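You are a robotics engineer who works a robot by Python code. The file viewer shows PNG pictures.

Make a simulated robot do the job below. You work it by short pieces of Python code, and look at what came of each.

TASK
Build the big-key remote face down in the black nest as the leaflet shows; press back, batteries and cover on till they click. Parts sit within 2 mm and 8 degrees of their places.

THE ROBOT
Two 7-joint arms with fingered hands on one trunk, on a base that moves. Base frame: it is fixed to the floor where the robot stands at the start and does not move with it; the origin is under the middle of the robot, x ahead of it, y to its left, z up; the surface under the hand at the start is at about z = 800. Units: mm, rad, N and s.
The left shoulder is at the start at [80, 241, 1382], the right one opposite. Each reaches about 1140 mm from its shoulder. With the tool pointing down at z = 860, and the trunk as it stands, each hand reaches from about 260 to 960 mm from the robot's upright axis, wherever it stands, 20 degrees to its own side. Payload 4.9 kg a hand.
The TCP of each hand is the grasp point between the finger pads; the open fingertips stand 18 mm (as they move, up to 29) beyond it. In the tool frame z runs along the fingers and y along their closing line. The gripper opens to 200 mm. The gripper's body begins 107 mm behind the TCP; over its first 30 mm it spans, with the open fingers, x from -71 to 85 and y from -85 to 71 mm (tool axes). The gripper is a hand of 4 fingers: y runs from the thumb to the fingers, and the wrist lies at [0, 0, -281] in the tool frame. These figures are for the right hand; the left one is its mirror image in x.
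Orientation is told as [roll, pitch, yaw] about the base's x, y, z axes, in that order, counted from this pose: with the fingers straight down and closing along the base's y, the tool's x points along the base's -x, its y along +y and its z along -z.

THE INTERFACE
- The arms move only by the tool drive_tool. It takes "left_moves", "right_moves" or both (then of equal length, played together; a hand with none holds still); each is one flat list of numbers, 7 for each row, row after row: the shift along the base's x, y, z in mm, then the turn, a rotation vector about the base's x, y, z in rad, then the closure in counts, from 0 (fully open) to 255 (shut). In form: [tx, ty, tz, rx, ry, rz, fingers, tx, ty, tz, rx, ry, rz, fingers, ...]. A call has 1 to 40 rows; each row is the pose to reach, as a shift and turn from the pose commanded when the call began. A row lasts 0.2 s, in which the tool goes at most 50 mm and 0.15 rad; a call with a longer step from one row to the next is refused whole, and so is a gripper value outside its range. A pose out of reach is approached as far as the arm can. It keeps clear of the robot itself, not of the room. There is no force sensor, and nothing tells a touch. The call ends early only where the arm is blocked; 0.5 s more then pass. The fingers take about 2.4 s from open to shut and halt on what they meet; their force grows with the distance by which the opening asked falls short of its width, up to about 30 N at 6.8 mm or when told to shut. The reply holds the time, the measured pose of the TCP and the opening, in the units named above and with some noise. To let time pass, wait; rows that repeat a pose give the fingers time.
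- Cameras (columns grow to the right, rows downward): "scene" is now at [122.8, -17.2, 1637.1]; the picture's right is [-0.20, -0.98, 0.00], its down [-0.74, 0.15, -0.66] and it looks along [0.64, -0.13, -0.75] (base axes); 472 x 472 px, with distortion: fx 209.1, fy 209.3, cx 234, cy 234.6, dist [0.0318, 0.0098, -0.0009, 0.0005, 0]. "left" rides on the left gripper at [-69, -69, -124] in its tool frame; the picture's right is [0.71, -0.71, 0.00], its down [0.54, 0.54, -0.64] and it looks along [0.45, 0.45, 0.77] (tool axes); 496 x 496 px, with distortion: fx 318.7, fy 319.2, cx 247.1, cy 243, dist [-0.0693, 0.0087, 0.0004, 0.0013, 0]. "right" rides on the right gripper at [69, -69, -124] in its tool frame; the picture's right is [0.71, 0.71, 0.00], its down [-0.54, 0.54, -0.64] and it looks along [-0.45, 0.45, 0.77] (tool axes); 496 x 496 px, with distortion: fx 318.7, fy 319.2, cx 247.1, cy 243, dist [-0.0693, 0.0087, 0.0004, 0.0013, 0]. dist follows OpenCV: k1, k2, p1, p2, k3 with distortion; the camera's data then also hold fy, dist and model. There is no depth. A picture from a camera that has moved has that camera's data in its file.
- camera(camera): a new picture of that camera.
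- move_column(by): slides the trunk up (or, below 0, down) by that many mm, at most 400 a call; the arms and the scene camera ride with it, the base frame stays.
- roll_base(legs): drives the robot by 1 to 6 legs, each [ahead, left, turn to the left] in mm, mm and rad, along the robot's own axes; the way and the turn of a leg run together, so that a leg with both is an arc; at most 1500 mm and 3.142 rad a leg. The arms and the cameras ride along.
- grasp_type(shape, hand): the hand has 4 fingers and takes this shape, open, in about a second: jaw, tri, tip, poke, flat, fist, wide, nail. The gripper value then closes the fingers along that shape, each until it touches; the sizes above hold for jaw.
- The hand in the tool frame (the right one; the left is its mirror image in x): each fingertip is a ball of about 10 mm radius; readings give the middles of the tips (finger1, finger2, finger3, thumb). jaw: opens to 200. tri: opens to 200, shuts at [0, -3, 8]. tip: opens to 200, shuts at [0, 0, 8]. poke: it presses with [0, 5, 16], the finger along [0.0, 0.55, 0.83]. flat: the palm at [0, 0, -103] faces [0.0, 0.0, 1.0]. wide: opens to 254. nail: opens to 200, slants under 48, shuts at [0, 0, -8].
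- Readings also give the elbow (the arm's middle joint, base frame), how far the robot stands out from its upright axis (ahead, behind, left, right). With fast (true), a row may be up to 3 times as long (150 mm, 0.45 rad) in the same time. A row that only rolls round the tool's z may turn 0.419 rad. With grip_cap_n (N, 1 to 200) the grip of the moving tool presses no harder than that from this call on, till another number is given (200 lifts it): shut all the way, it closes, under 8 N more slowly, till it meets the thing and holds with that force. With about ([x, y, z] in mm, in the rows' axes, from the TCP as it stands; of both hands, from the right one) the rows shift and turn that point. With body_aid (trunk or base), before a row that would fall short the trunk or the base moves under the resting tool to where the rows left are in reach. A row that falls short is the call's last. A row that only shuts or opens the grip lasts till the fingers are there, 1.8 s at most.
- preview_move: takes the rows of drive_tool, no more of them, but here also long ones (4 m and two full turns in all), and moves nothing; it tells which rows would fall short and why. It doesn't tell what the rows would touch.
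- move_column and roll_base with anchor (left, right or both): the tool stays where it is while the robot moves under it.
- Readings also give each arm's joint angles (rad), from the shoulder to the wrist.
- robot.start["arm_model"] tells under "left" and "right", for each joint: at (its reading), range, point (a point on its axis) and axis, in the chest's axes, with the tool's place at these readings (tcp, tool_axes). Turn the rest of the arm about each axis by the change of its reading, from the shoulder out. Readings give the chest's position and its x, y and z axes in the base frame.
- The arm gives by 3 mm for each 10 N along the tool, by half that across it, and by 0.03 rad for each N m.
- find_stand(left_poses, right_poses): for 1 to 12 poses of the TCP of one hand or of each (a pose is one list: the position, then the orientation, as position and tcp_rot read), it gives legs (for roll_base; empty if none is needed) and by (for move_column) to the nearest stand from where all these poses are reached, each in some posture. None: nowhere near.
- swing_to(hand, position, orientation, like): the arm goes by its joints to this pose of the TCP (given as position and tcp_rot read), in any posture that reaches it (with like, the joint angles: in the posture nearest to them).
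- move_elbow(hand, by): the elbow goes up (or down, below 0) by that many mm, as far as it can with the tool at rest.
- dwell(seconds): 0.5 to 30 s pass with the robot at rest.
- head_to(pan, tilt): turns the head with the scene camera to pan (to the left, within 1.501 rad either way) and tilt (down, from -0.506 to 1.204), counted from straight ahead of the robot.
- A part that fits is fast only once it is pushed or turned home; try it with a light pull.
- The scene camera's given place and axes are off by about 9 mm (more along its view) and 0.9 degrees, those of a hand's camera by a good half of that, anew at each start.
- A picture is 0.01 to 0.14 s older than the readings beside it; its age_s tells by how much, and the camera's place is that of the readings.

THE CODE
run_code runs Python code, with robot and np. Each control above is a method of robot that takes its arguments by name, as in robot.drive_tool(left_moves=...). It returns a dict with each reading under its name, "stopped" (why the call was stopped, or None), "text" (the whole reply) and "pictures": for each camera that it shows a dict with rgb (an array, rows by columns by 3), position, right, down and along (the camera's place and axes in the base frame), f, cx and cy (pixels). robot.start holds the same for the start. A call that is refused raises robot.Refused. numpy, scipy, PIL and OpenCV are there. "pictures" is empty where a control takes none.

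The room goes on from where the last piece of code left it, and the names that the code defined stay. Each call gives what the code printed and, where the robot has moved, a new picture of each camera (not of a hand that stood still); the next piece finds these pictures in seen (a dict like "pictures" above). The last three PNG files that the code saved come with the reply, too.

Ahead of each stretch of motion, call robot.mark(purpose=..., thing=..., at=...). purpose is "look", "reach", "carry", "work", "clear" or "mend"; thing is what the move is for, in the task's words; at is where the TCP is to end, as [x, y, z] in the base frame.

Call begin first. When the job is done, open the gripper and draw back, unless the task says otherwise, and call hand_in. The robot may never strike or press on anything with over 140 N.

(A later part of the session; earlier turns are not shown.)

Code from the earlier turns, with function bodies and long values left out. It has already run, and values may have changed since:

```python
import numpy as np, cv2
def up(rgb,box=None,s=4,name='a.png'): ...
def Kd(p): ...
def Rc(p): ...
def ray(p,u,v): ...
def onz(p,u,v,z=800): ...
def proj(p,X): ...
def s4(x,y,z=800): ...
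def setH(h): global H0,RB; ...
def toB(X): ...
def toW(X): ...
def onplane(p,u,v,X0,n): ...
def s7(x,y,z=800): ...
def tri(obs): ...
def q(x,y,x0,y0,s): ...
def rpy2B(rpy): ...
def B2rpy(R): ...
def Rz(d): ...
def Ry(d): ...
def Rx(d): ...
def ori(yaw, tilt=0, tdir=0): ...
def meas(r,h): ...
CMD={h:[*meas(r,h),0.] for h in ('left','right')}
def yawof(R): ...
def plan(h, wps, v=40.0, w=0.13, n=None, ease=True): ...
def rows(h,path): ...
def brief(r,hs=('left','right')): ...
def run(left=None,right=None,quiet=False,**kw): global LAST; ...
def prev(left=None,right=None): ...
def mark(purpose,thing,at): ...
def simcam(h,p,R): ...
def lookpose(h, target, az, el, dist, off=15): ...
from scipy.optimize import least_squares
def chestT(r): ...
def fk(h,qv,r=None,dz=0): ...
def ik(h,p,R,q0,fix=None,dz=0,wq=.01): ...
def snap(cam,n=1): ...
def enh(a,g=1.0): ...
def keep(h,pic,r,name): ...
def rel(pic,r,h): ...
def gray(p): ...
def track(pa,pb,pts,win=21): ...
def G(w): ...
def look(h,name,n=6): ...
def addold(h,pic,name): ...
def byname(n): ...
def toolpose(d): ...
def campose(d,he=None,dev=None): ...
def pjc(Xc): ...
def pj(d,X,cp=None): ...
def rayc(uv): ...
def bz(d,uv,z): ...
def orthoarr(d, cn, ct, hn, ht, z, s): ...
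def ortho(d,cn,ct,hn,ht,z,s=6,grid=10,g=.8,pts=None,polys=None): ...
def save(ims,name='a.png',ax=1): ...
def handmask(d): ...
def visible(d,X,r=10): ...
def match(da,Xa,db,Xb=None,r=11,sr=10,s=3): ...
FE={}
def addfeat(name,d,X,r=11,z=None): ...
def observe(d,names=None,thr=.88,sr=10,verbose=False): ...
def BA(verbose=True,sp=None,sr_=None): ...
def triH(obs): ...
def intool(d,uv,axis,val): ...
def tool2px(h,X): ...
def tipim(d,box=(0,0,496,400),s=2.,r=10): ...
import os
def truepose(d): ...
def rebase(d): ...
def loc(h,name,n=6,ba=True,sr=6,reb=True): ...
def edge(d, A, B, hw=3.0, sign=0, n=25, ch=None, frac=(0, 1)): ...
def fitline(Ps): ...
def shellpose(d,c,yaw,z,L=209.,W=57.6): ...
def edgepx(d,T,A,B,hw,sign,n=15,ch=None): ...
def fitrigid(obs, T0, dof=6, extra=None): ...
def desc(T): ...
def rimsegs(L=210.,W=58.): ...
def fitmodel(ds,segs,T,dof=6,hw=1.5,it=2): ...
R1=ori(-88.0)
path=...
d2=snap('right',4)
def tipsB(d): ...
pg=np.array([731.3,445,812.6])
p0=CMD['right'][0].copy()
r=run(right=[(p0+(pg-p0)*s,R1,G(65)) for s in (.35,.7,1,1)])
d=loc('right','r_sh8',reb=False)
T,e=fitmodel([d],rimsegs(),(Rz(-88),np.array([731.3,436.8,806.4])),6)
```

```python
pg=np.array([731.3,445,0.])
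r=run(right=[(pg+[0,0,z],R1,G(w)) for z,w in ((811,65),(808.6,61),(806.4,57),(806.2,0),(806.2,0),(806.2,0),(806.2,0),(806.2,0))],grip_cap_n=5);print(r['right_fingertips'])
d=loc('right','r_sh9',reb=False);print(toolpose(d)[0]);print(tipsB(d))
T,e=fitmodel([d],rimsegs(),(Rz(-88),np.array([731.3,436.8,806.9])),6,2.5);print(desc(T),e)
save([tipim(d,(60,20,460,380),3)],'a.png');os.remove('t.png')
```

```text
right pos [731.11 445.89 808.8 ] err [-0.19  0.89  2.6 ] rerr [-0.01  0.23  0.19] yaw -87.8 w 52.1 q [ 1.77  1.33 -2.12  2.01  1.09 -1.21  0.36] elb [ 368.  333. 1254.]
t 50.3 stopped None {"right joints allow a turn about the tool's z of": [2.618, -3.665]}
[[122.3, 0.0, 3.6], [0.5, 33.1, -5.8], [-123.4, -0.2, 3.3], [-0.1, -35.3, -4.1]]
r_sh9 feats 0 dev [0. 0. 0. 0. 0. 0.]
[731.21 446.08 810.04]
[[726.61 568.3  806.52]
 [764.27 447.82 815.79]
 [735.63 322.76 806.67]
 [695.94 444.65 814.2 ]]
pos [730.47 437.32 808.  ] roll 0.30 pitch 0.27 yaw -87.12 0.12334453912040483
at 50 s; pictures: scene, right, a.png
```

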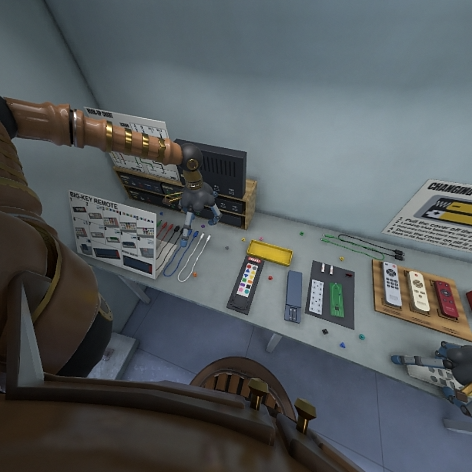

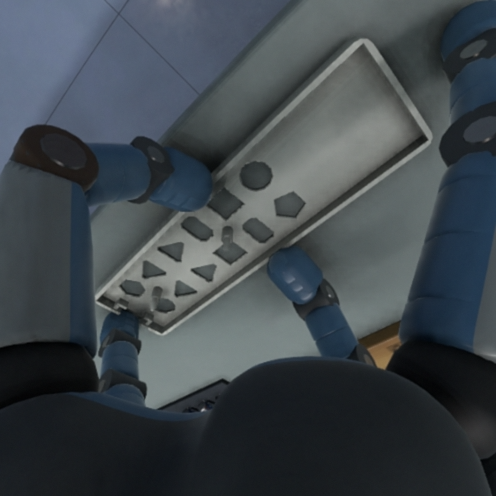

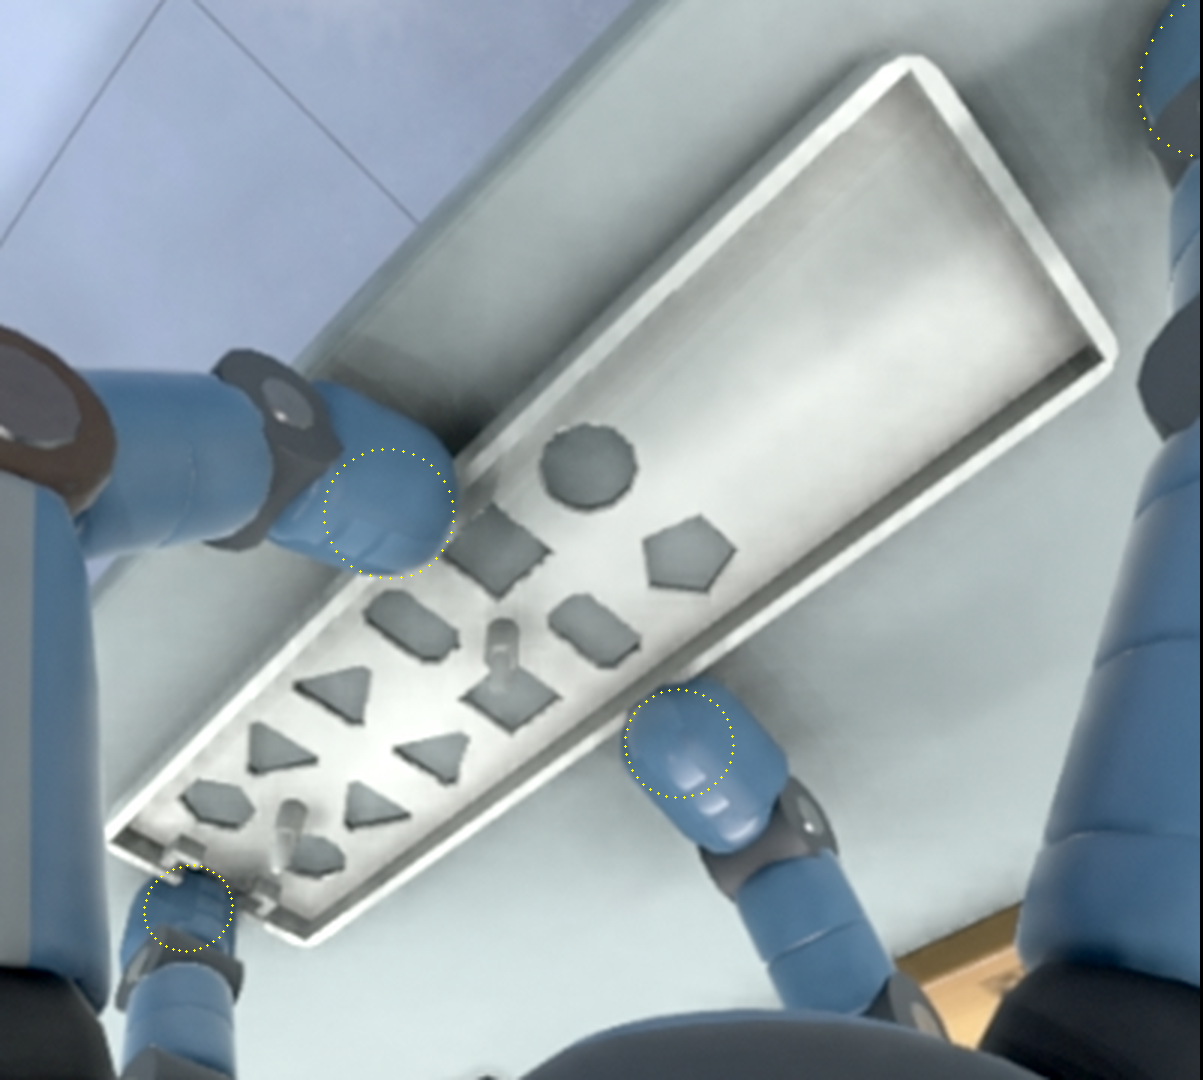

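```python
pg=np.array([730.4,440,0.])
r=run(right=[(pg+[0,dt,z],R1,G(w)) for dt,z,w in ((5,811,56),(4,818,60),(2,826,70),(0,832,84))]);print(r['right_fingertips'])
r=LAST=robot.grasp_type(shape='tip',hand='right');CMD['right'][2]=0
p0=CMD['right'][0].copy();R1=ori(-87.3);pg=np.array([730.4,439.3,821.])
path=[(p0+(pg-p0)*s,R1,G(w)) for s,w in zip(np.r_[np.linspace(.02,.25,9),.4,.6,.8,1,1,1],(184,168,152,136,120,106,94,84,77,72,68,68,68,68,68))]
r=run(right=path,grip_cap_n=10);print(r['right_fingertips'])
d=loc('right','r_sh10',reb=False);print(toolpose(d)[0]);print(tipsB(d))
T,e=fitmodel([d],rimsegs(),(Rz(-87.3),np.array([730.5,437.3,806.4])),4,2.5);print(desc(T),e)
```

```text
right pos [729.2 439.6 832. ] err [-1.2 -0.4  0. ] rerr [-0.01  0.23  0.19] yaw -87.8 w 83.5 q [ 1.78  1.37 -2.1   2.04  1.13 -1.22  0.36] elb [ 363.  324. 1275.]
t 51.6 stopped None {"right joints allow a turn about the tool's z of": [2.618, -3.665]}
[[144.8, -0.2, -11.8], [0.6, 51.4, 8.3], [-140.4, 0.0, -8.4], [-0.6, -49.8, 6.8]]
right pos [729.84 438.05 822.2 ] err [-0.56 -1.25  1.2 ] rerr [ 0.04  0.35 -0.11] yaw -87.4 w 68.3 q [ 1.78  1.36 -2.11  2.02  1.12 -1.21  0.35] elb [ 368.  327. 1270.]
t 60.7 stopped None {"right joints allow a turn about the tool's z of": [2.618, -3.665]}
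[[144.0, -0.2, -11.4], [-0.3, 43.8, 8.0], [-140.8, 0.6, -8.5], [-0.1, -44.4, 8.4]]
r_sh10 feats 0 dev [0. 0. 0. 0. 0. 0.]
[730.45 439.56 821.48]
[[723.57 583.4  832.87]
 [774.18 441.31 813.27]
 [737.67 298.94 829.99]
 [686.07 437.38 813.29]]
pos [730.08 437.22 807.1 ] roll 0.00 pitch 0.00 yaw -87.31 0.1862467393893279
at 61 s; pictures: scene, right
```

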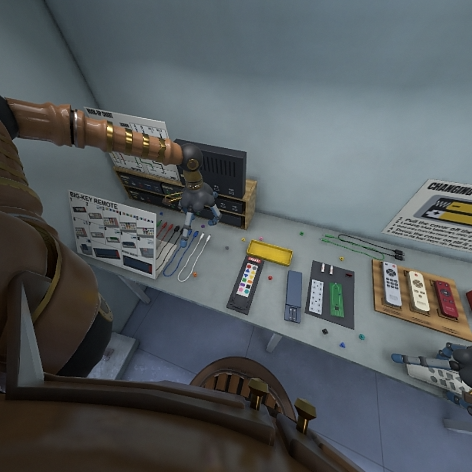

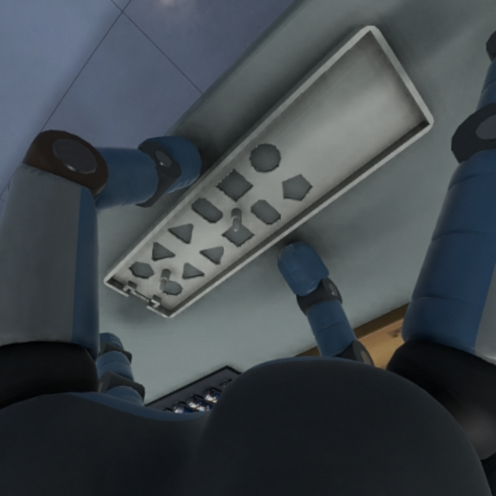

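```python
pg=np.array([730.1,438.8,0.])
r=run(right=[(pg+[0,0,z],R1,G(68)) for z in (818,815,812.5,812,812)]);print(r['right_fingertips'])
d=loc('right','r_sh11',reb=False);print(toolpose(d)[0]);print(tipsB(d))
T,e=fitmodel([d],rimsegs(),(Rz(-87.3),np.array([730.1,437.3,806.4])),4,2.5);print(desc(T),e)
```

```text
right pos [730.41 438.   819.6 ] err [ 0.31 -0.8   7.6 ] rerr [-0.17  0.05 -0.05] yaw -87.4 w 68.2 q [ 1.78  1.35 -2.11  2.02  1.11 -1.2   0.34] elb [ 365.  328. 1265.]
t 62.2 stopped None {"right joints allow a turn about the tool's z of": [2.618, -3.665]}
[[144.0, -0.2, -11.4], [-0.2, 43.1, 7.3], [-146.3, 0.5, -13.1], [-0.1, -44.4, 8.4]]
r_sh11 feats 0 dev [0. 0. 0. 0. 0. 0.]
[729.93 439.09 818.7 ]
[[723.1  582.96 829.72]
 [772.99 440.86 811.35]
 [737.19 293.   832.19]
 [685.58 436.92 810.35]]
pos [728.86 439.01 807.94] roll 0.00 pitch 0.00 yaw -87.40 0.06554752527437492
at 62 s; pictures: scene
```

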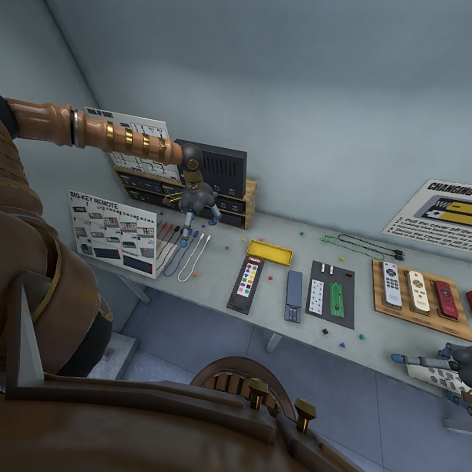

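```python
a=byname('r_sh10')
for dd in (a,d):
    for z0 in (806.4,808):
        T,e=fitmodel([dd],rimsegs(),(Rz(-87.3),np.array([729.5,438,z0])),6,2.,3);print(desc(T),e)
print(track(a,d,[[372,27],[433,120],[168,315],[104,280],[265,158],[296,188],[210,255],[225,370],[420,325]],15)-[[372,27],[433,120],[168,315],[104,280],[265,158],[296,188],[210,255],[225,370],[420,325]])
save([tipim(a,(60,10,460,400),2.2),tipim(d,(60,10,460,400),2.2)],'a.png');os.remove('t.png')
```

```text
pos [730.07 437.05 807.16] roll 0.41 pitch 0.13 yaw -87.26 0.0878042433994825
pos [730.07 437.06 807.16] roll 0.42 pitch 0.12 yaw -87.26 0.09068916789142481
pos [728.89 439.17 807.84] roll -0.05 pitch -0.14 yaw -87.45 0.038401686868069995
pos [729.28 437.57 807.08] roll 0.40 pitch 0.13 yaw -87.34 0.10482106908081357
[[ 4.05 -1.5 ]
 [ 4.31  0.57]
 [-0.3   1.81]
 [-0.95  1.67]
 [ 1.95  2.18]
 [ 1.4   1.14]
 [-0.01  1.59]
 [ 0.24  1.5 ]
 [ 0.38  0.46]]
at 62 s; pictures: a.png
```

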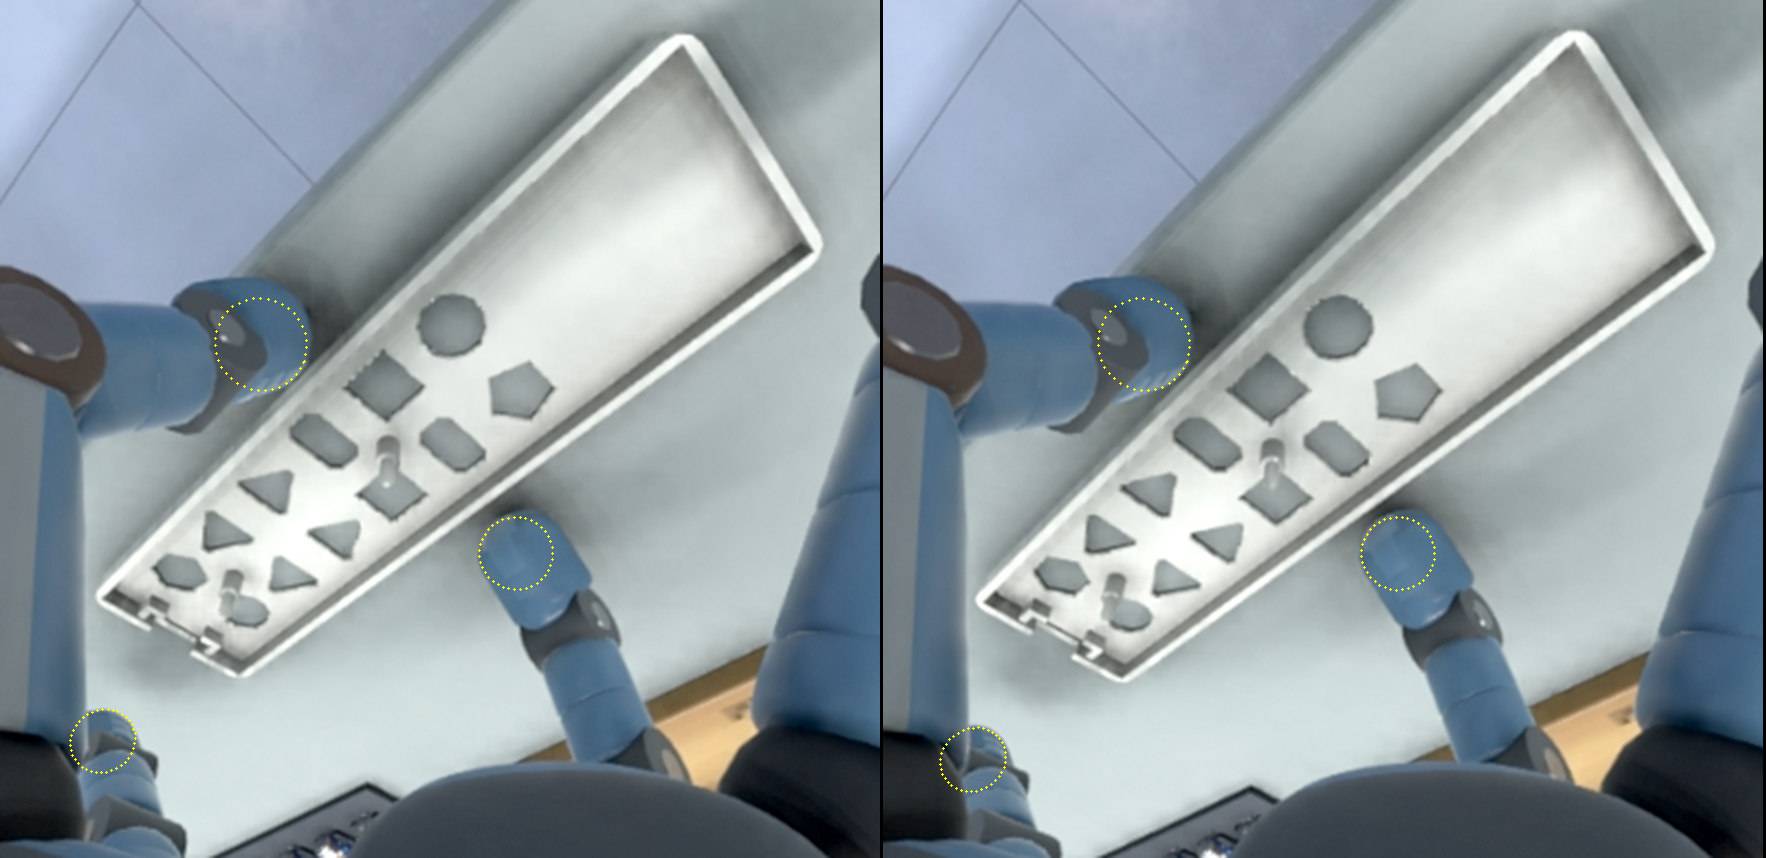

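```python
from scipy import ndimage as ndi
def blob(d,X,r=12,s=8,fn=None,dark=True):
    im,XX=orthoarr(d,X[0],X[1],r,r,X[2],s);g=fn(im) if fn else im.mean(2)
    if dark: g=-g
    n=g.shape[0];yy,xx=np.mgrid[:n,:n];rr=np.hypot(yy-n/2,xx-n/2)/s
    fg=np.median(g[rr<3]);bg=np.percentile(g[(rr>r-3)&(rr<r)],35)
    m=g>(fg+bg)/2;m=ndi.binary_opening(m,iterations=3);lab,_=ndi.label(m);m=ndi.binary_fill_holes(lab==lab[n//2,n//2])
    return XX[m].mean(0),m.sum()/s/s,m,XX
views={'r_start':((782,519.6),-89.6),'r_shell_hi':((782,519.6),-89.6),'r_shell':((782,519.6),-89.6),'r_sh3':((732.9,438),-88.3),'r_sh4':((732.9,438),-88.3),'r_sh8':((731,438),-88),'r_sh10':((729.8,438),-87.3),'r_sh11':((729.5,438),-87.3)}
out=[]
for nm,(c,yaw) in views.items():
    dd=byname(nm);Rr=Rz(yaw);C={}
    for i,x in enumerate([81,58,35,12,-11,-34]):
        for j,y in enumerate([12.7,-12.7]):
            X=Rr@[x,y,0]+[*c,802];X=blob(dd,X,11)[0];X,a,_,_=blob(dd,X,11);C[i,j]=X
    L1=np.linalg.norm(C[0,1]-C[5,1]);L2=np.linalg.norm(C[1,0]-C[5,0]);W1=np.linalg.norm(C[5,0]-C[5,1])
    zc=campose(dd)[0][2];out.append((zc,L1,L2));print(nm,'%.1f %.2f %.2f %.2f'%(zc,L1,L2,W1),np.array([(C[i,1]-C[5,1])@Rr[:,0] for i in range(6)]))
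out=np.array(out)
for k in (1,2):
    s=least_squares(lambda x:(x[0]*(out[:,0]-802)/(out[:,0]-x[1])-out[:,k])*np.sqrt(out[:,0]-802),[115,802]);print(s.x)
```

```text
r_start 1223.9 114.96 91.80 26.07 [114.96  91.8   69.09  45.99  23.28   0.  ]
r_shell_hi 1209.3 115.25 91.91 25.46 [115.25  92.06  69.03  46.13  23.13   0.  ]
r_shell 1079.8 114.91 91.88 28.28 [114.87  91.87  67.96  45.9   23.02   0.  ]
r_sh3 969.6 113.94 91.13 27.48 [113.92  90.99  68.39  44.57  21.62   0.  ]
r_sh4 954.7 114.01 91.16 25.51 [114.01  91.15  68.43  44.49  21.73   0.  ]
r_sh8 947.0 113.57 90.75 24.98 [113.57  90.6   68.14  44.54  21.81   0.  ]
r_sh10 955.4 115.33 91.60 27.17 [115.31  92.43  69.57  45.6   23.55   0.  ]
r_sh11 952.1 115.18 91.55 26.60 [115.17  92.37  69.48  45.47  23.55   0.  ]
[115.5  800.54]
[ 92.27 800.3 ]
at 62 s; pictures: none, as the robot has not moved
```

```python
mark('mend','front shell',[730,436,821])
pl=plan('right',[((730.1,438,836),ori(-80),G(60)),((730,436.3,838),ori(2.7),G(24))],v=12,w=.14)
pl+= [pl[-1]]*2
prev(right=pl)
r=run(right=pl,grip_cap_n=10);print(r['right_fingertips'])
d=loc('right','r_sh12',reb=False);print(toolpose(d)[0])
save([tipim(d,(0,0,496,400),2.6)],'a.png');os.remove('t.png')
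save([ortho(byname(n),730,436,30,45,802.4,10,grid=5) for n in ('r_sh11','r_sh12')],'b.png')
```

```text
right every row is in reach
right fingertips at the last pose, as now bent (base frame): [[725.0, -46.0, 849.0], [865.0, -99.0, 831.0], [956.0, -222.0, 852.0], [813.0, -168.0, 831.0]]
right pos [728.82 436.94 838.4 ] err [-1.18  0.64  0.4 ] rerr [-0.06 -0.   -0.16] yaw 2.5 w 25.3 q [ 1.64  1.6  -2.25  2.06  1.24 -0.96 -1.11] elb [ 418.  313. 1369.]
t 65.9 stopped None {"right joints allow a turn about the tool's z of": [4.189, -2.094]}
[[145.1, 0.1, -13.2], [0.0, 21.1, 8.0], [-142.5, -0.3, -10.1], [-0.3, -21.6, 8.5]]
r_sh12 feats 0 dev [0. 0. 0. 0. 0. 0.]
[730.12 435.8  837.06]
at 66 s; pictures: scene, right, a.png, b.png
```

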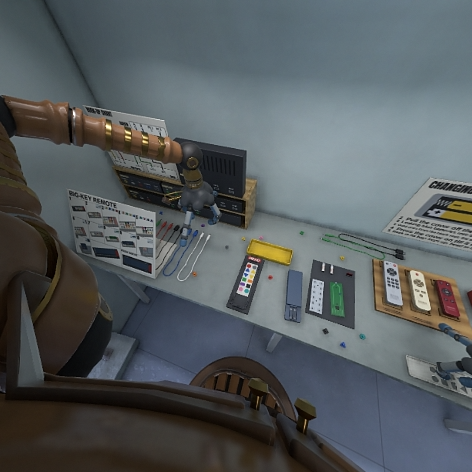

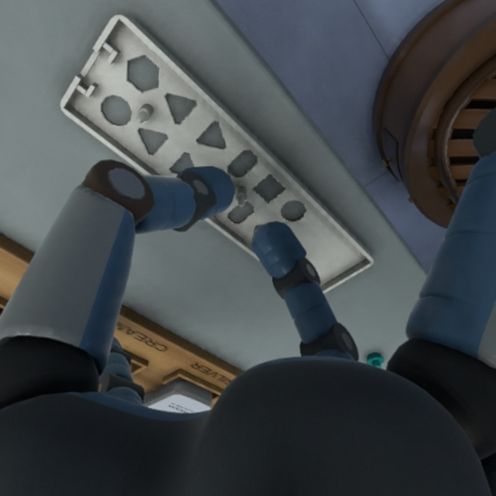

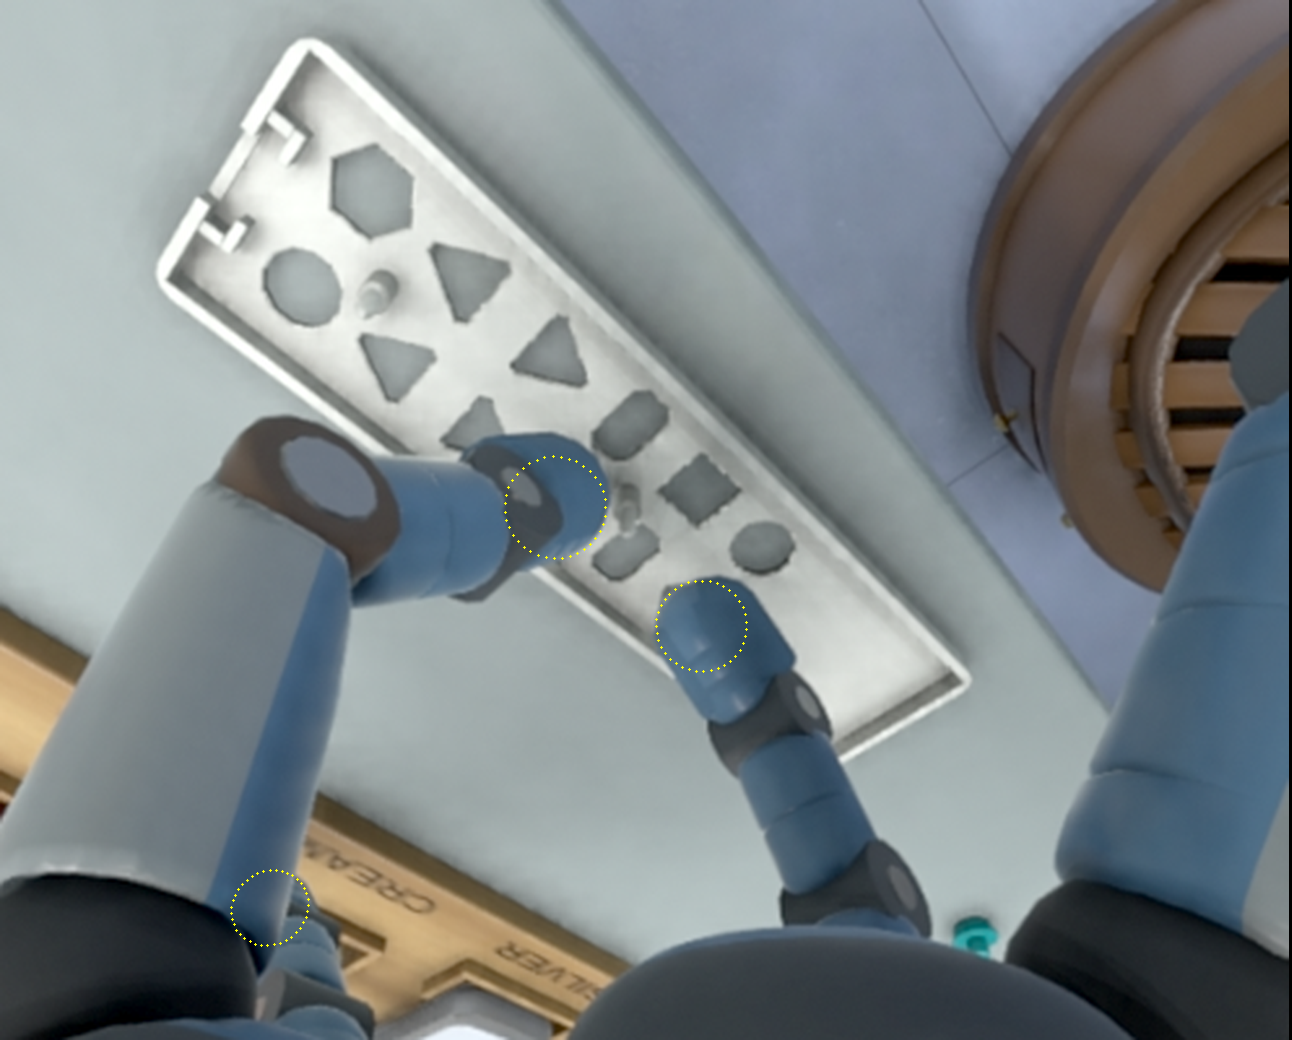

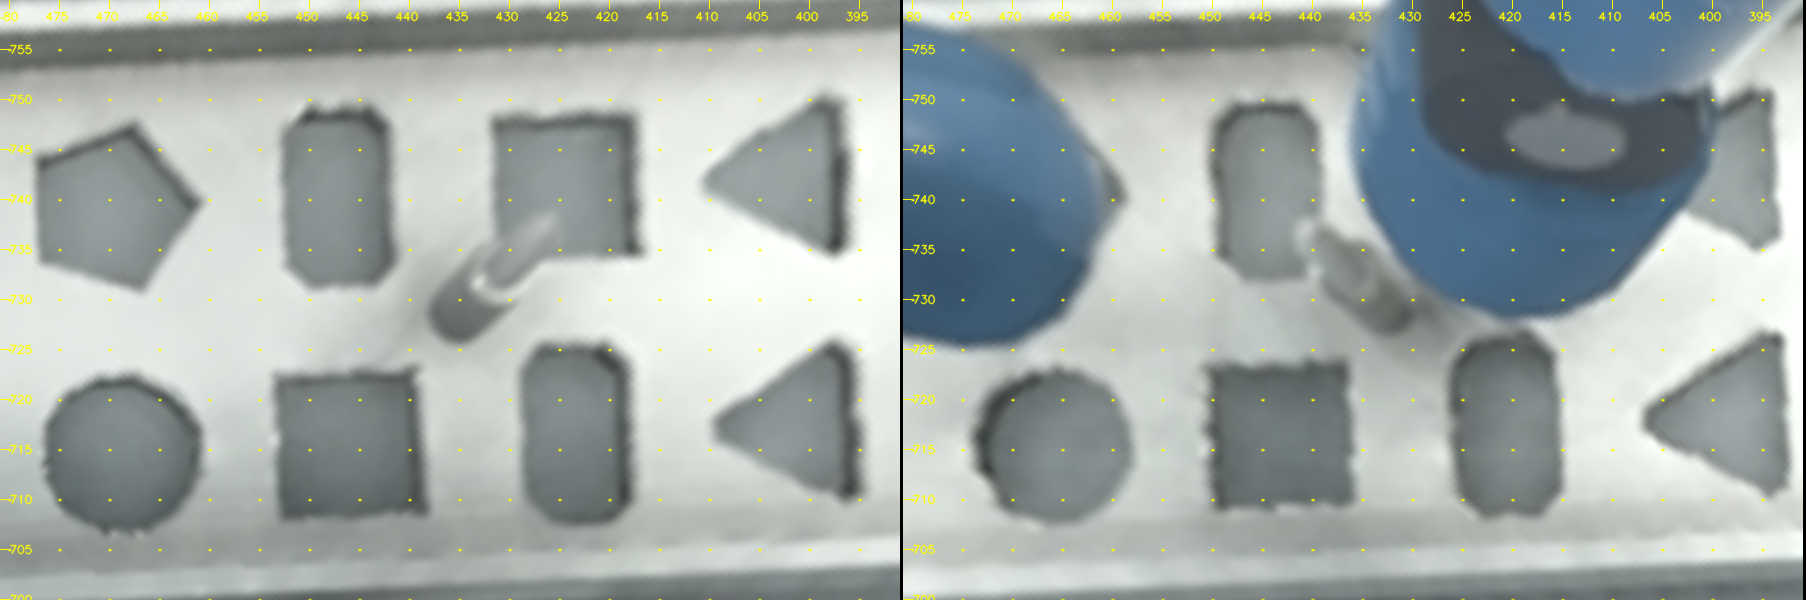

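```python
a=byname('r_sh10');Rr=Rz(-87.3);new=[]
for i,x in enumerate([81,58,35,12,-11,-34]):
    for j,y in enumerate([12.7,-12.7]):
        k='h2_%d%d'%(i,j);addfeat(k,a,Rr@[x,y,0]+[729.0,435.3,801.4],10.5,z=(801.3,2.));new.append(k)
def observe2(d,names,thr=.85,sr=5):
    m=d.get('mask');d['mask']=np.full((496,496),255,np.uint8);n=observe(d,names,thr,sr);d.pop('mask');return n
print(observe2(byname('r_sh11'),new),observe2(d,[k for k in new if k not in('h2_20','h2_30','h2_50')]))
for nm in ('r_sh2','r_sh3','r_sh4','r_sh10','r_sh11','r_sh12'): print(nm,observe2(byname(nm),['tS','tS2','tC','tC2','tR','bp0'],.9))
BA(10)
print({k:FE[k]['X'] for k in new[:4]})
save([ortho(byname(n),730,434,20,30,802.4,14,grid=5) for n in ('r_sh11','r_sh12')],'b.png')
print(truepose(d)[0],yawof(truepose(d)[1]))
```

```text
12 6
r_sh2 5
r_sh3 2
r_sh4 1
r_sh10 1
r_sh11 1
r_sh12 2
cost 50 n 198 med px 0.07
left [ 2.39  3.17 -1.61  0.13 -0.48  0.15] +- [1.46 1.72 2.02 0.19 0.18 0.12]
right [  3.63  -1.36 -10.    -0.03   0.18  -0.19] +- [0.63 0.66 0.64 0.1  0.08 0.09]
r_p1 16 0.06 [ 0.57 -0.49 -0.15 -0.03 -0.03 -0.01] 
r_p2 16 0.07 [-0.23  0.08  0.07  0.01  0.02 -0.04] 
l_p1 12 0.04 [-0.5   0.04  0.23  0.01  0.03  0.02] 
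l_p2 20 0.06 [ 0.42 -0.02 -0.02 -0.01 -0.03 -0.03] 
r_sh2 5 0.12 [-0.13  0.07  0.06  0.01 -0.   -0.03] [-0.04  0.03  0.68 -0.17  0.11 -0.16]
r_sh3 2 0.10 [ 0.04 -0.08  0.28 -0.02 -0.    0.01] [-0.4  -1.08  1.11 -0.14  0.03 -0.04]
r_sh4 1 0.04 [ 0.12 -0.07  0.24 -0.01 -0.01  0.  ] [-0.46 -1.1  -0.12  0.1   0.09  0.01]
r_sh10 13 0.09 [-0.48  0.06 -0.16  0.   -0.01 -0.03] [-0.61 -1.51  0.72  0.06  0.07 -0.09]
r_sh11 13 0.09 [ 0.31 -0.28  0.01 -0.    0.01  0.02] [ 0.48 -1.09  0.9  -0.02 -0.01  0.  ]
r_sh12 8 0.07 [-0.24  0.15  0.16 -0.   -0.    0.01] [-1.29  1.14  1.34  0.06  0.   -0.01]
{'h2_00': array([745.65, 354.68, 801.42]), 'h2_01': array([720.1 , 353.59, 801.44]), 'h2_10': array([744.36, 377.85, 801.54]), 'h2_11': array([719.06, 376.68, 801.52])}
[729.87 435.95 837.22] 2.562645908423284
at 66 s; pictures: b.png
```

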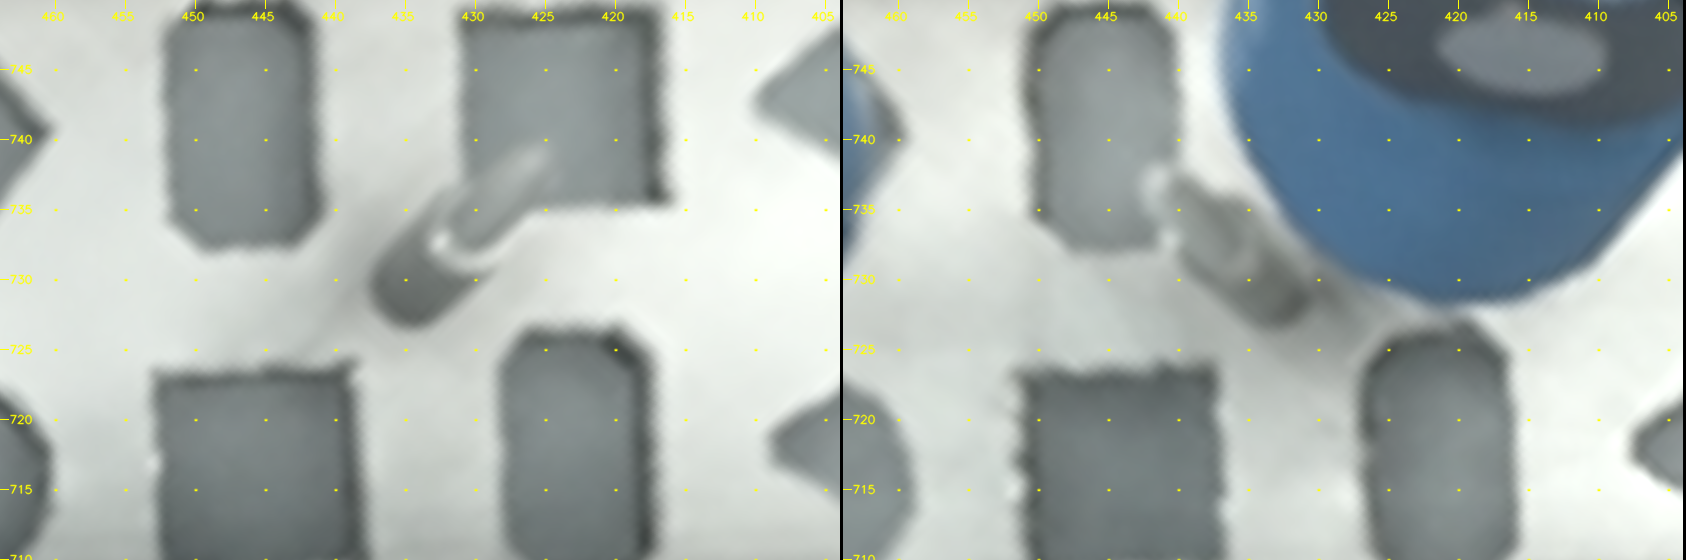

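```python
rebase(d);R1=ori(2.7);pg=np.array([729.7,434.0,0.])
r=run(right=[(pg+[0,0,z],R1,G(w)) for z,w in ((834,24),(829,20),(824.5,16),(821.7,16),(821.3,16),(821.3,0),(821.3,0),(821.3,0),(821.3,0))],grip_cap_n=8);print(r['right_fingertips'])
d=loc('right','r_sh13',reb=False,ba=False);print(toolpose(d)[0]);print(tipsB(d))
save([tipim(d,(0,0,496,400),2.6)],'a.png');os.remove('t.png')
```

```text
rebase right [729.87 435.95 837.22] shift [-0.13 -0.35 -0.78] [-0.12 -0.01 -0.14]
right pos [729.9  434.71 823.5 ] err [0.2  0.71 2.2 ] rerr [-0.06 -0.   -0.16] yaw 2.5 w 0.4 q [ 1.64  1.58 -2.27  2.03  1.22 -0.95 -1.11] elb [ 423.  309. 1355.]
t 69.4 stopped None {"right joints allow a turn about the tool's z of": [4.189, -1.92]}
[[129.2, -0.3, -0.6], [0.0, 8.5, 6.6], [-134.6, 0.6, -3.9], [0.0, -7.5, 5.9]]
r_sh13 feats 3 dev [0. 0. 0. 0. 0. 0.]
[730.53 433.89 821.28]
[[601.48 427.67 822.25]
 [730.12 442.35 814.64]
 [864.97 440.69 824.79]
 [730.85 426.37 815.41]]
at 69 s; pictures: scene, right, a.png
```

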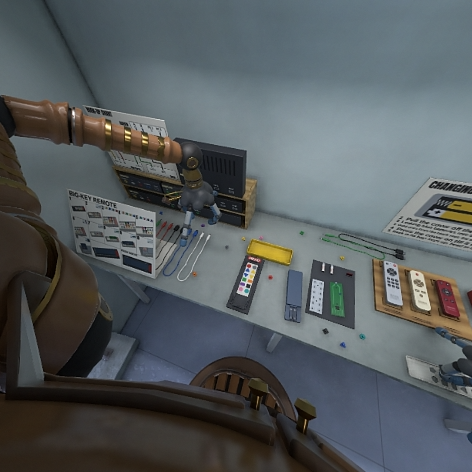

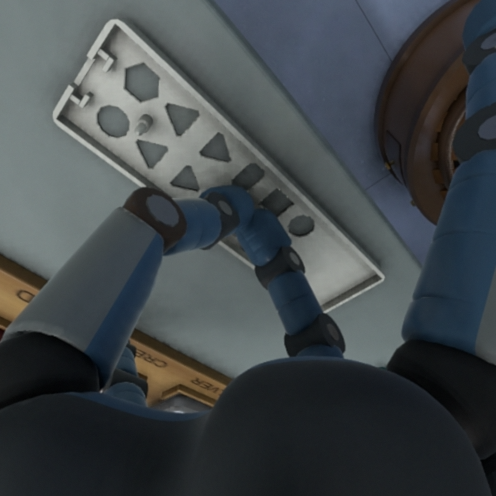

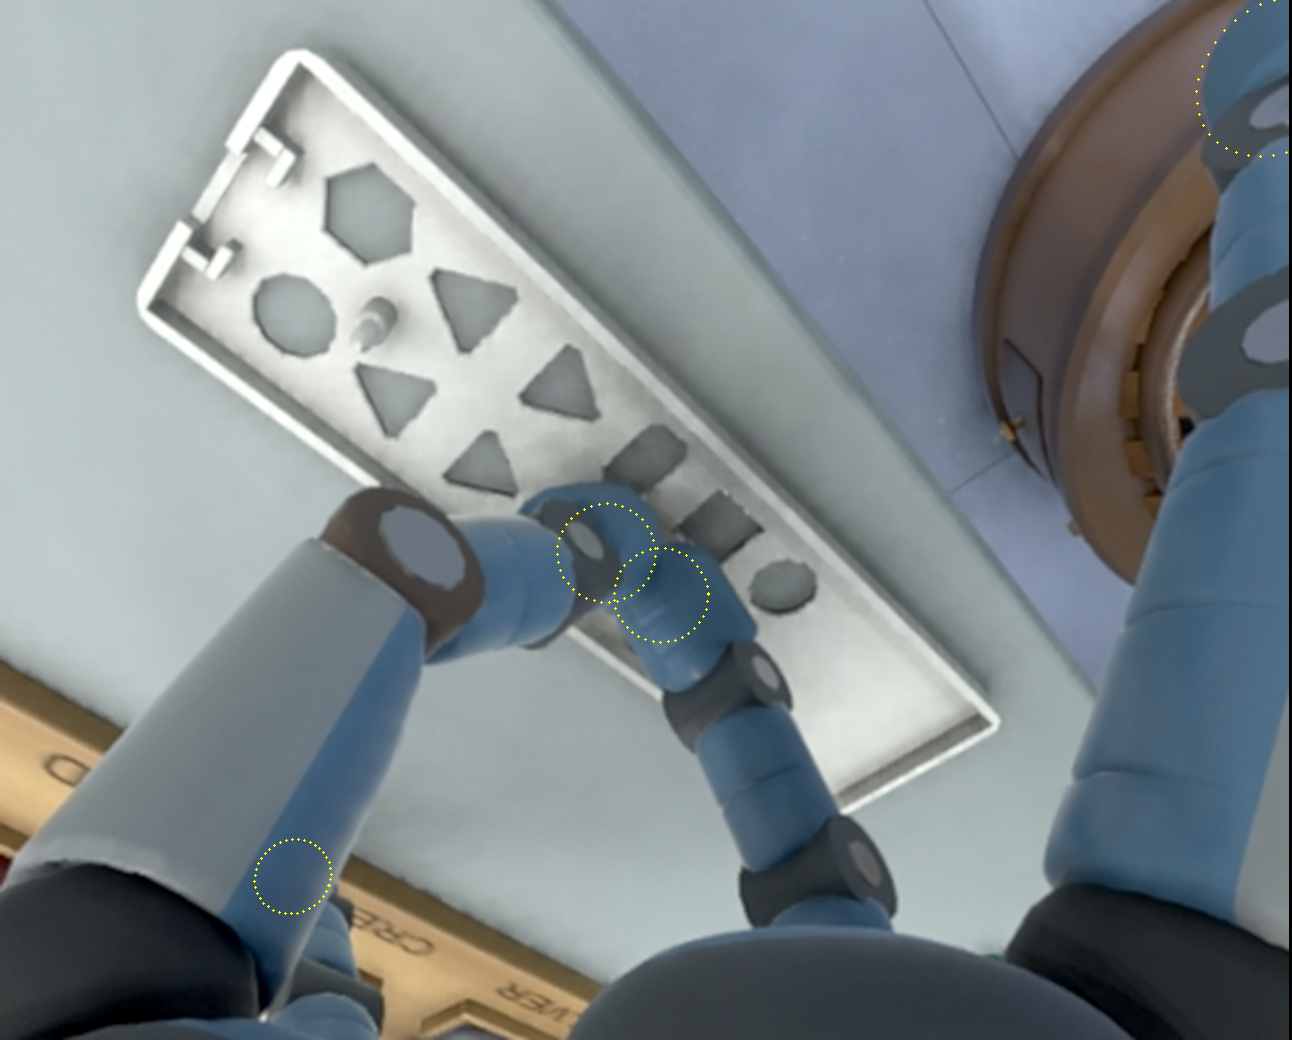

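```python
mark('carry','front shell',[813,1116,832])
r=run(right=[(pg+[0,0,z],R1,G(0)) for z in (824,829,835,840,842)]);print(r['right_fingertips'])
d=loc('right','r_sh14',reb=False,ba=False);print(toolpose(d)[0]);print(tipsB(d))
save([tipim(byname('r_sh13'),(20,0,420,360),2.2),tipim(d,(20,0,420,360),2.2)],'a.png');os.remove('t.png')
```

```text
right pos [729.08 434.29 841.5 ] err [-0.62  0.29 -0.5 ] rerr [-0.06 -0.   -0.16] yaw 2.5 w 0.7 q [ 1.65  1.61 -2.24  2.06  1.25 -0.97 -1.11] elb [ 416.  311. 1372.]
t 70.9 stopped None {"right joints allow a turn about the tool's z of": [4.189, -1.92]}
[[116.6, 0.1, 6.1], [0.0, 6.3, 6.4], [-124.3, -0.1, 3.6], [-0.1, -5.7, 6.5]]
r_sh14 feats 0 dev [0. 0. 0. 0. 0. 0.]
[729.69 434.57 841.74]
[[613.22 429.36 835.52]
 [729.41 440.85 835.32]
 [853.87 440.12 838.25]
 [730.06 428.87 835.25]]
at 71 s; pictures: scene, right, a.png
```

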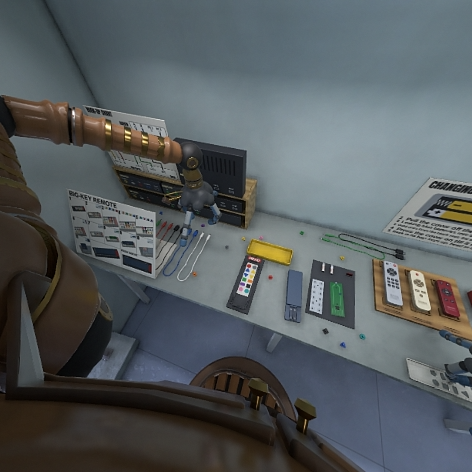

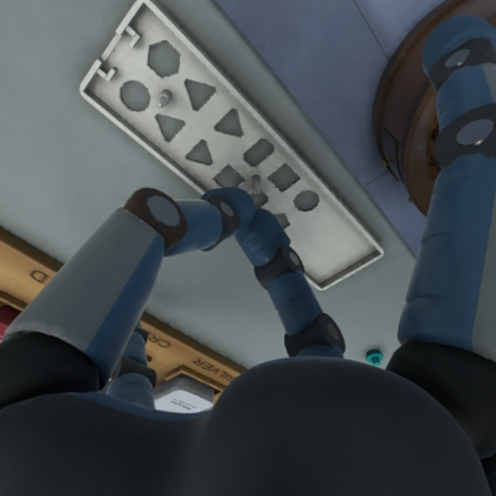

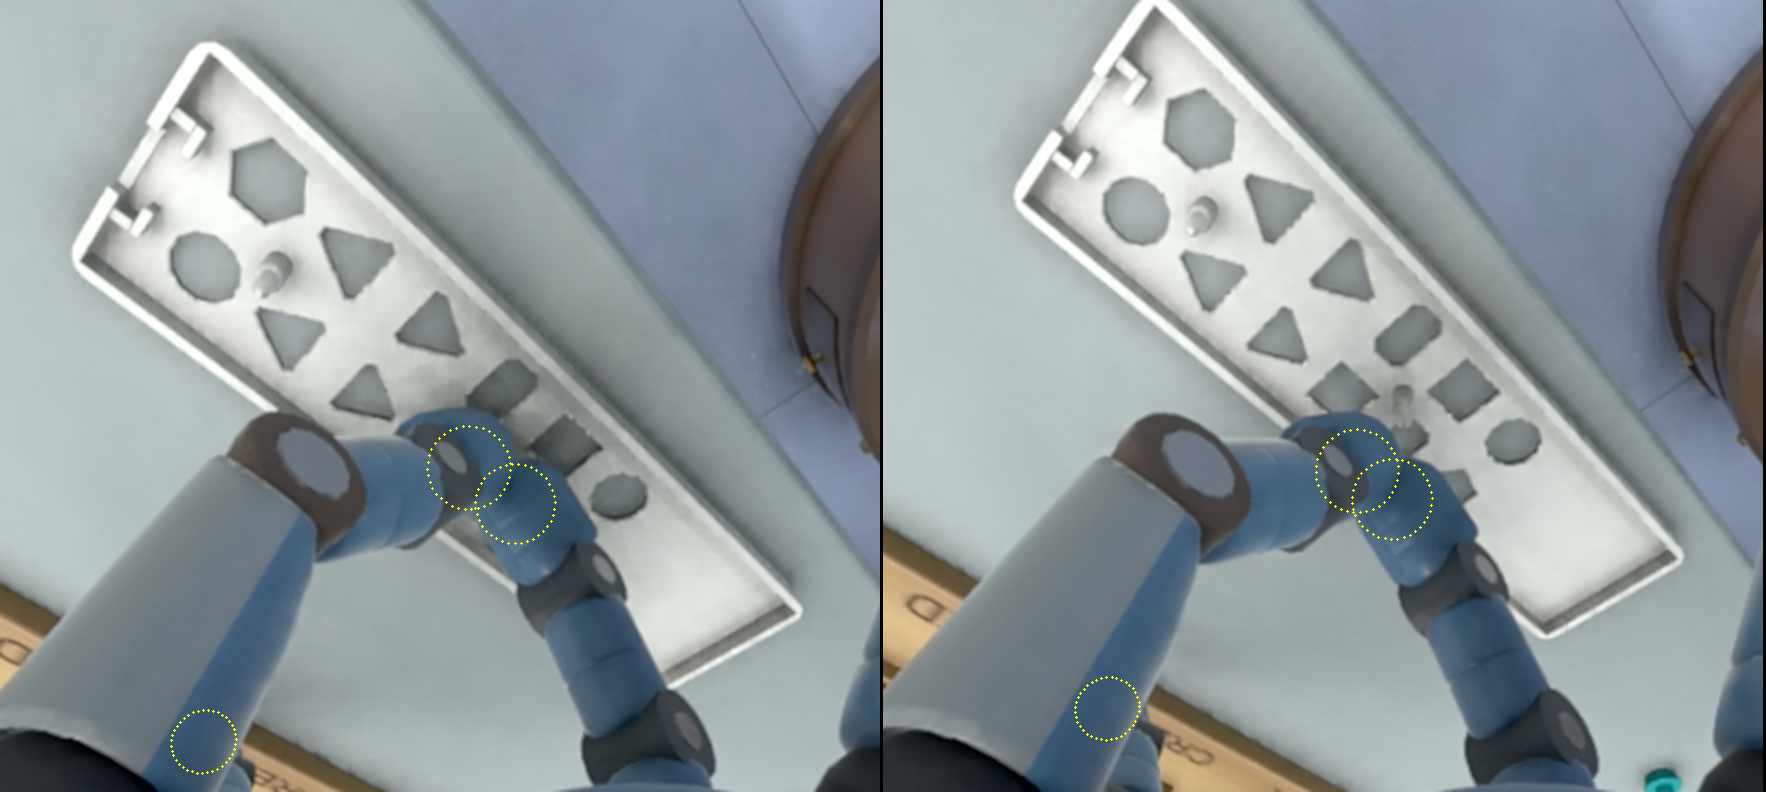

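```python
mark('mend','front shell',[729.7,434,805])
R1=ori(-10)
r=run(right=plan('right',[((729.7,434,853),R1,G(50))],v=4,n=3))
r=LAST=robot.grasp_type(shape='nail',hand='right');CMD['right'][2]=0
zs=np.r_[np.linspace(853,846,10),842,836,829,822,817,815,815,815];ws=[184,168,152,136,120,104,88,72,58,46,36,28,22,18,18,18,18,18]
r=run(right=[(np.array([729.7,434,z]),R1,G(w)) for z,w in zip(zs,ws)],grip_cap_n=10);print(r['right_fingertips'])
d=look('right','r_sh15');print(observe2(d,[k for k in new if k in('h2_00','h2_01','h2_10','h2_11','h2_21','h2_51')]),toolpose(d)[0])
for k in new:
    if d['name'] in FE[k]['obs']: print(k,bz(d,FE[k]['obs'][d['name']],FE[k]['X'][2])-FE[k]['X'])
save([tipim(d,(0,0,496,400),2.8)],'a.png');os.remove('t.png')
```

```text
right pos [728.62 433.12 854.2 ] err [-1.08 -0.88  1.2 ] rerr [-0.03  0.18 -0.12] yaw -10.1 w 41.1 q [ 1.67  1.6  -2.2   2.07  1.26 -1.01 -0.91] elb [ 406.  309. 1366.]
t 72.0 stopped None {"right joints allow a turn about the tool's z of": [4.014, -2.269]}
right pos [729.5  432.55 816.3 ] err [-0.2  -1.45  1.3 ] rerr [-0.08  0.19 -0.  ] yaw -10.0 w 18.2 q [ 1.65  1.55 -2.25  2.02  1.21 -0.98 -0.91] elb [ 415.  314. 1342.]
t 83.4 stopped None {"right joints allow a turn about the tool's z of": [4.014, -2.269]}
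[[146.3, 0.2, -13.2], [0.7, 19.3, -8.2], [-146.6, 0.2, -13.2], [-0.3, -19.1, -7.5]]
0 [729.6  433.74 815.78]
at 83 s; pictures: scene, right, a.png
```

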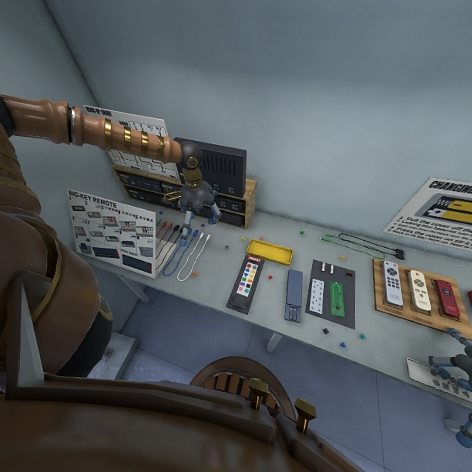

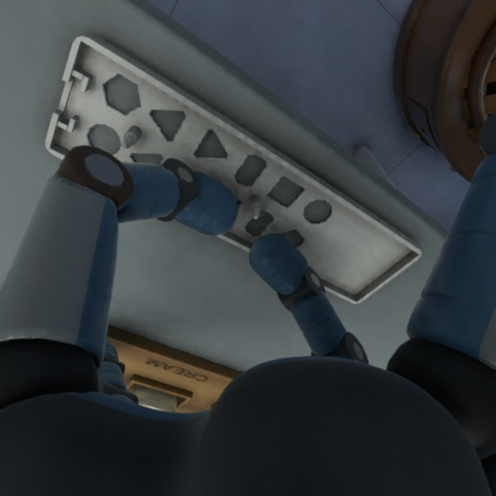

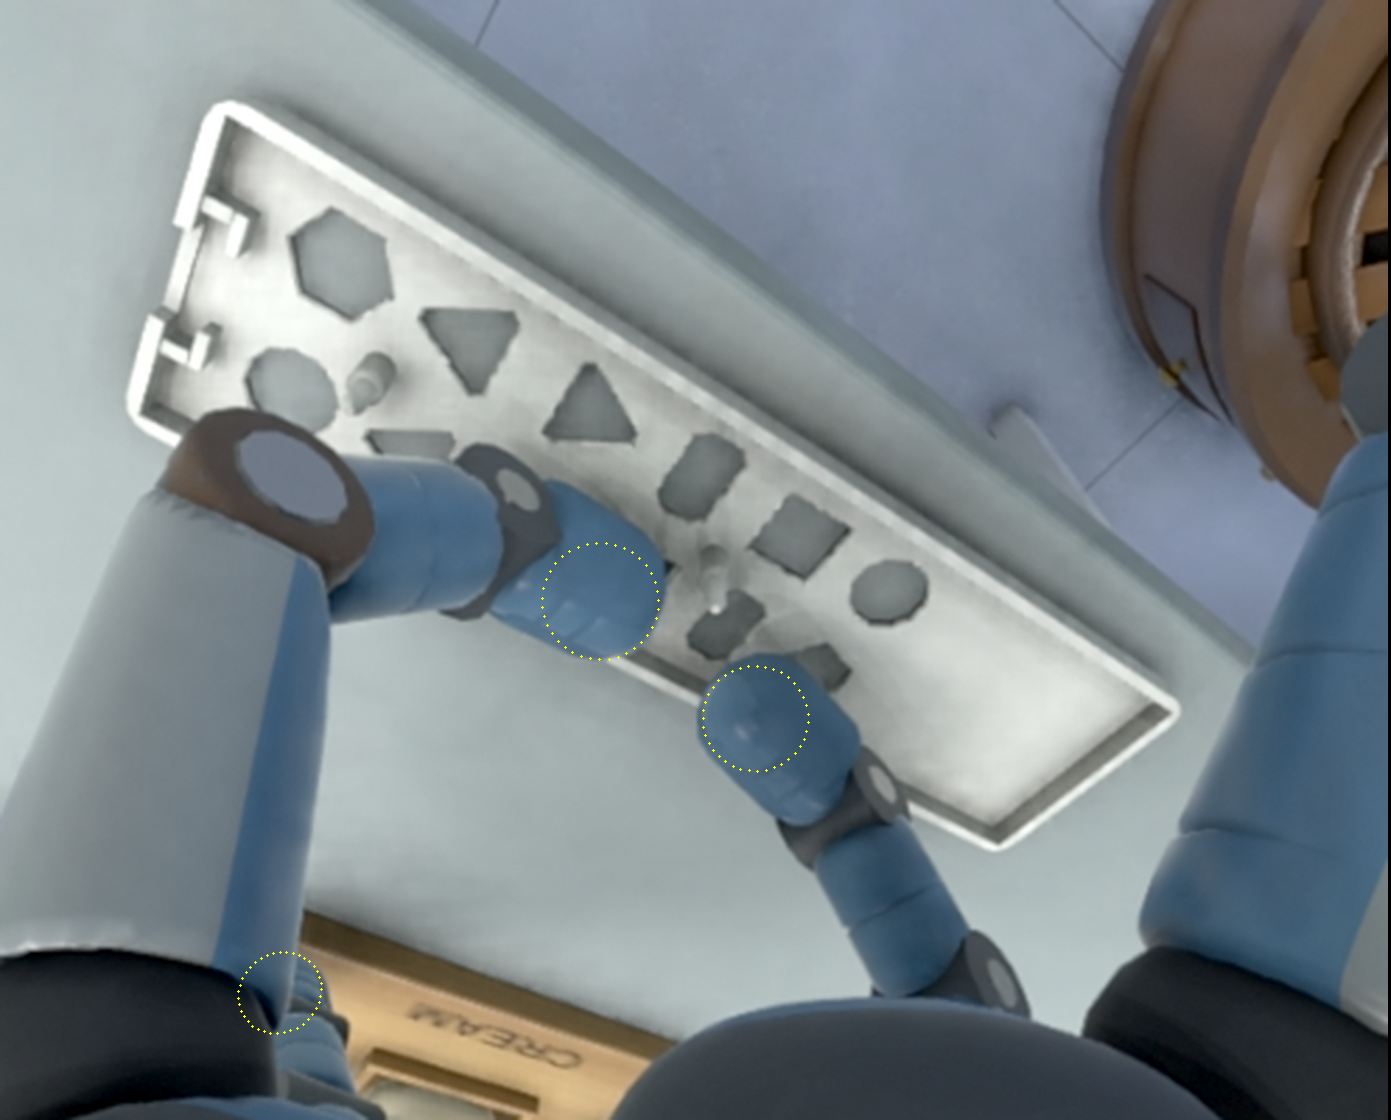

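```python
save([ortho(byname(n),725,434,42,115,801.3,5,grid=10) for n in ('r_sh13','r_sh14','r_sh15')],'a.png',0)
```

```text
at 83 s; pictures: a.png
```

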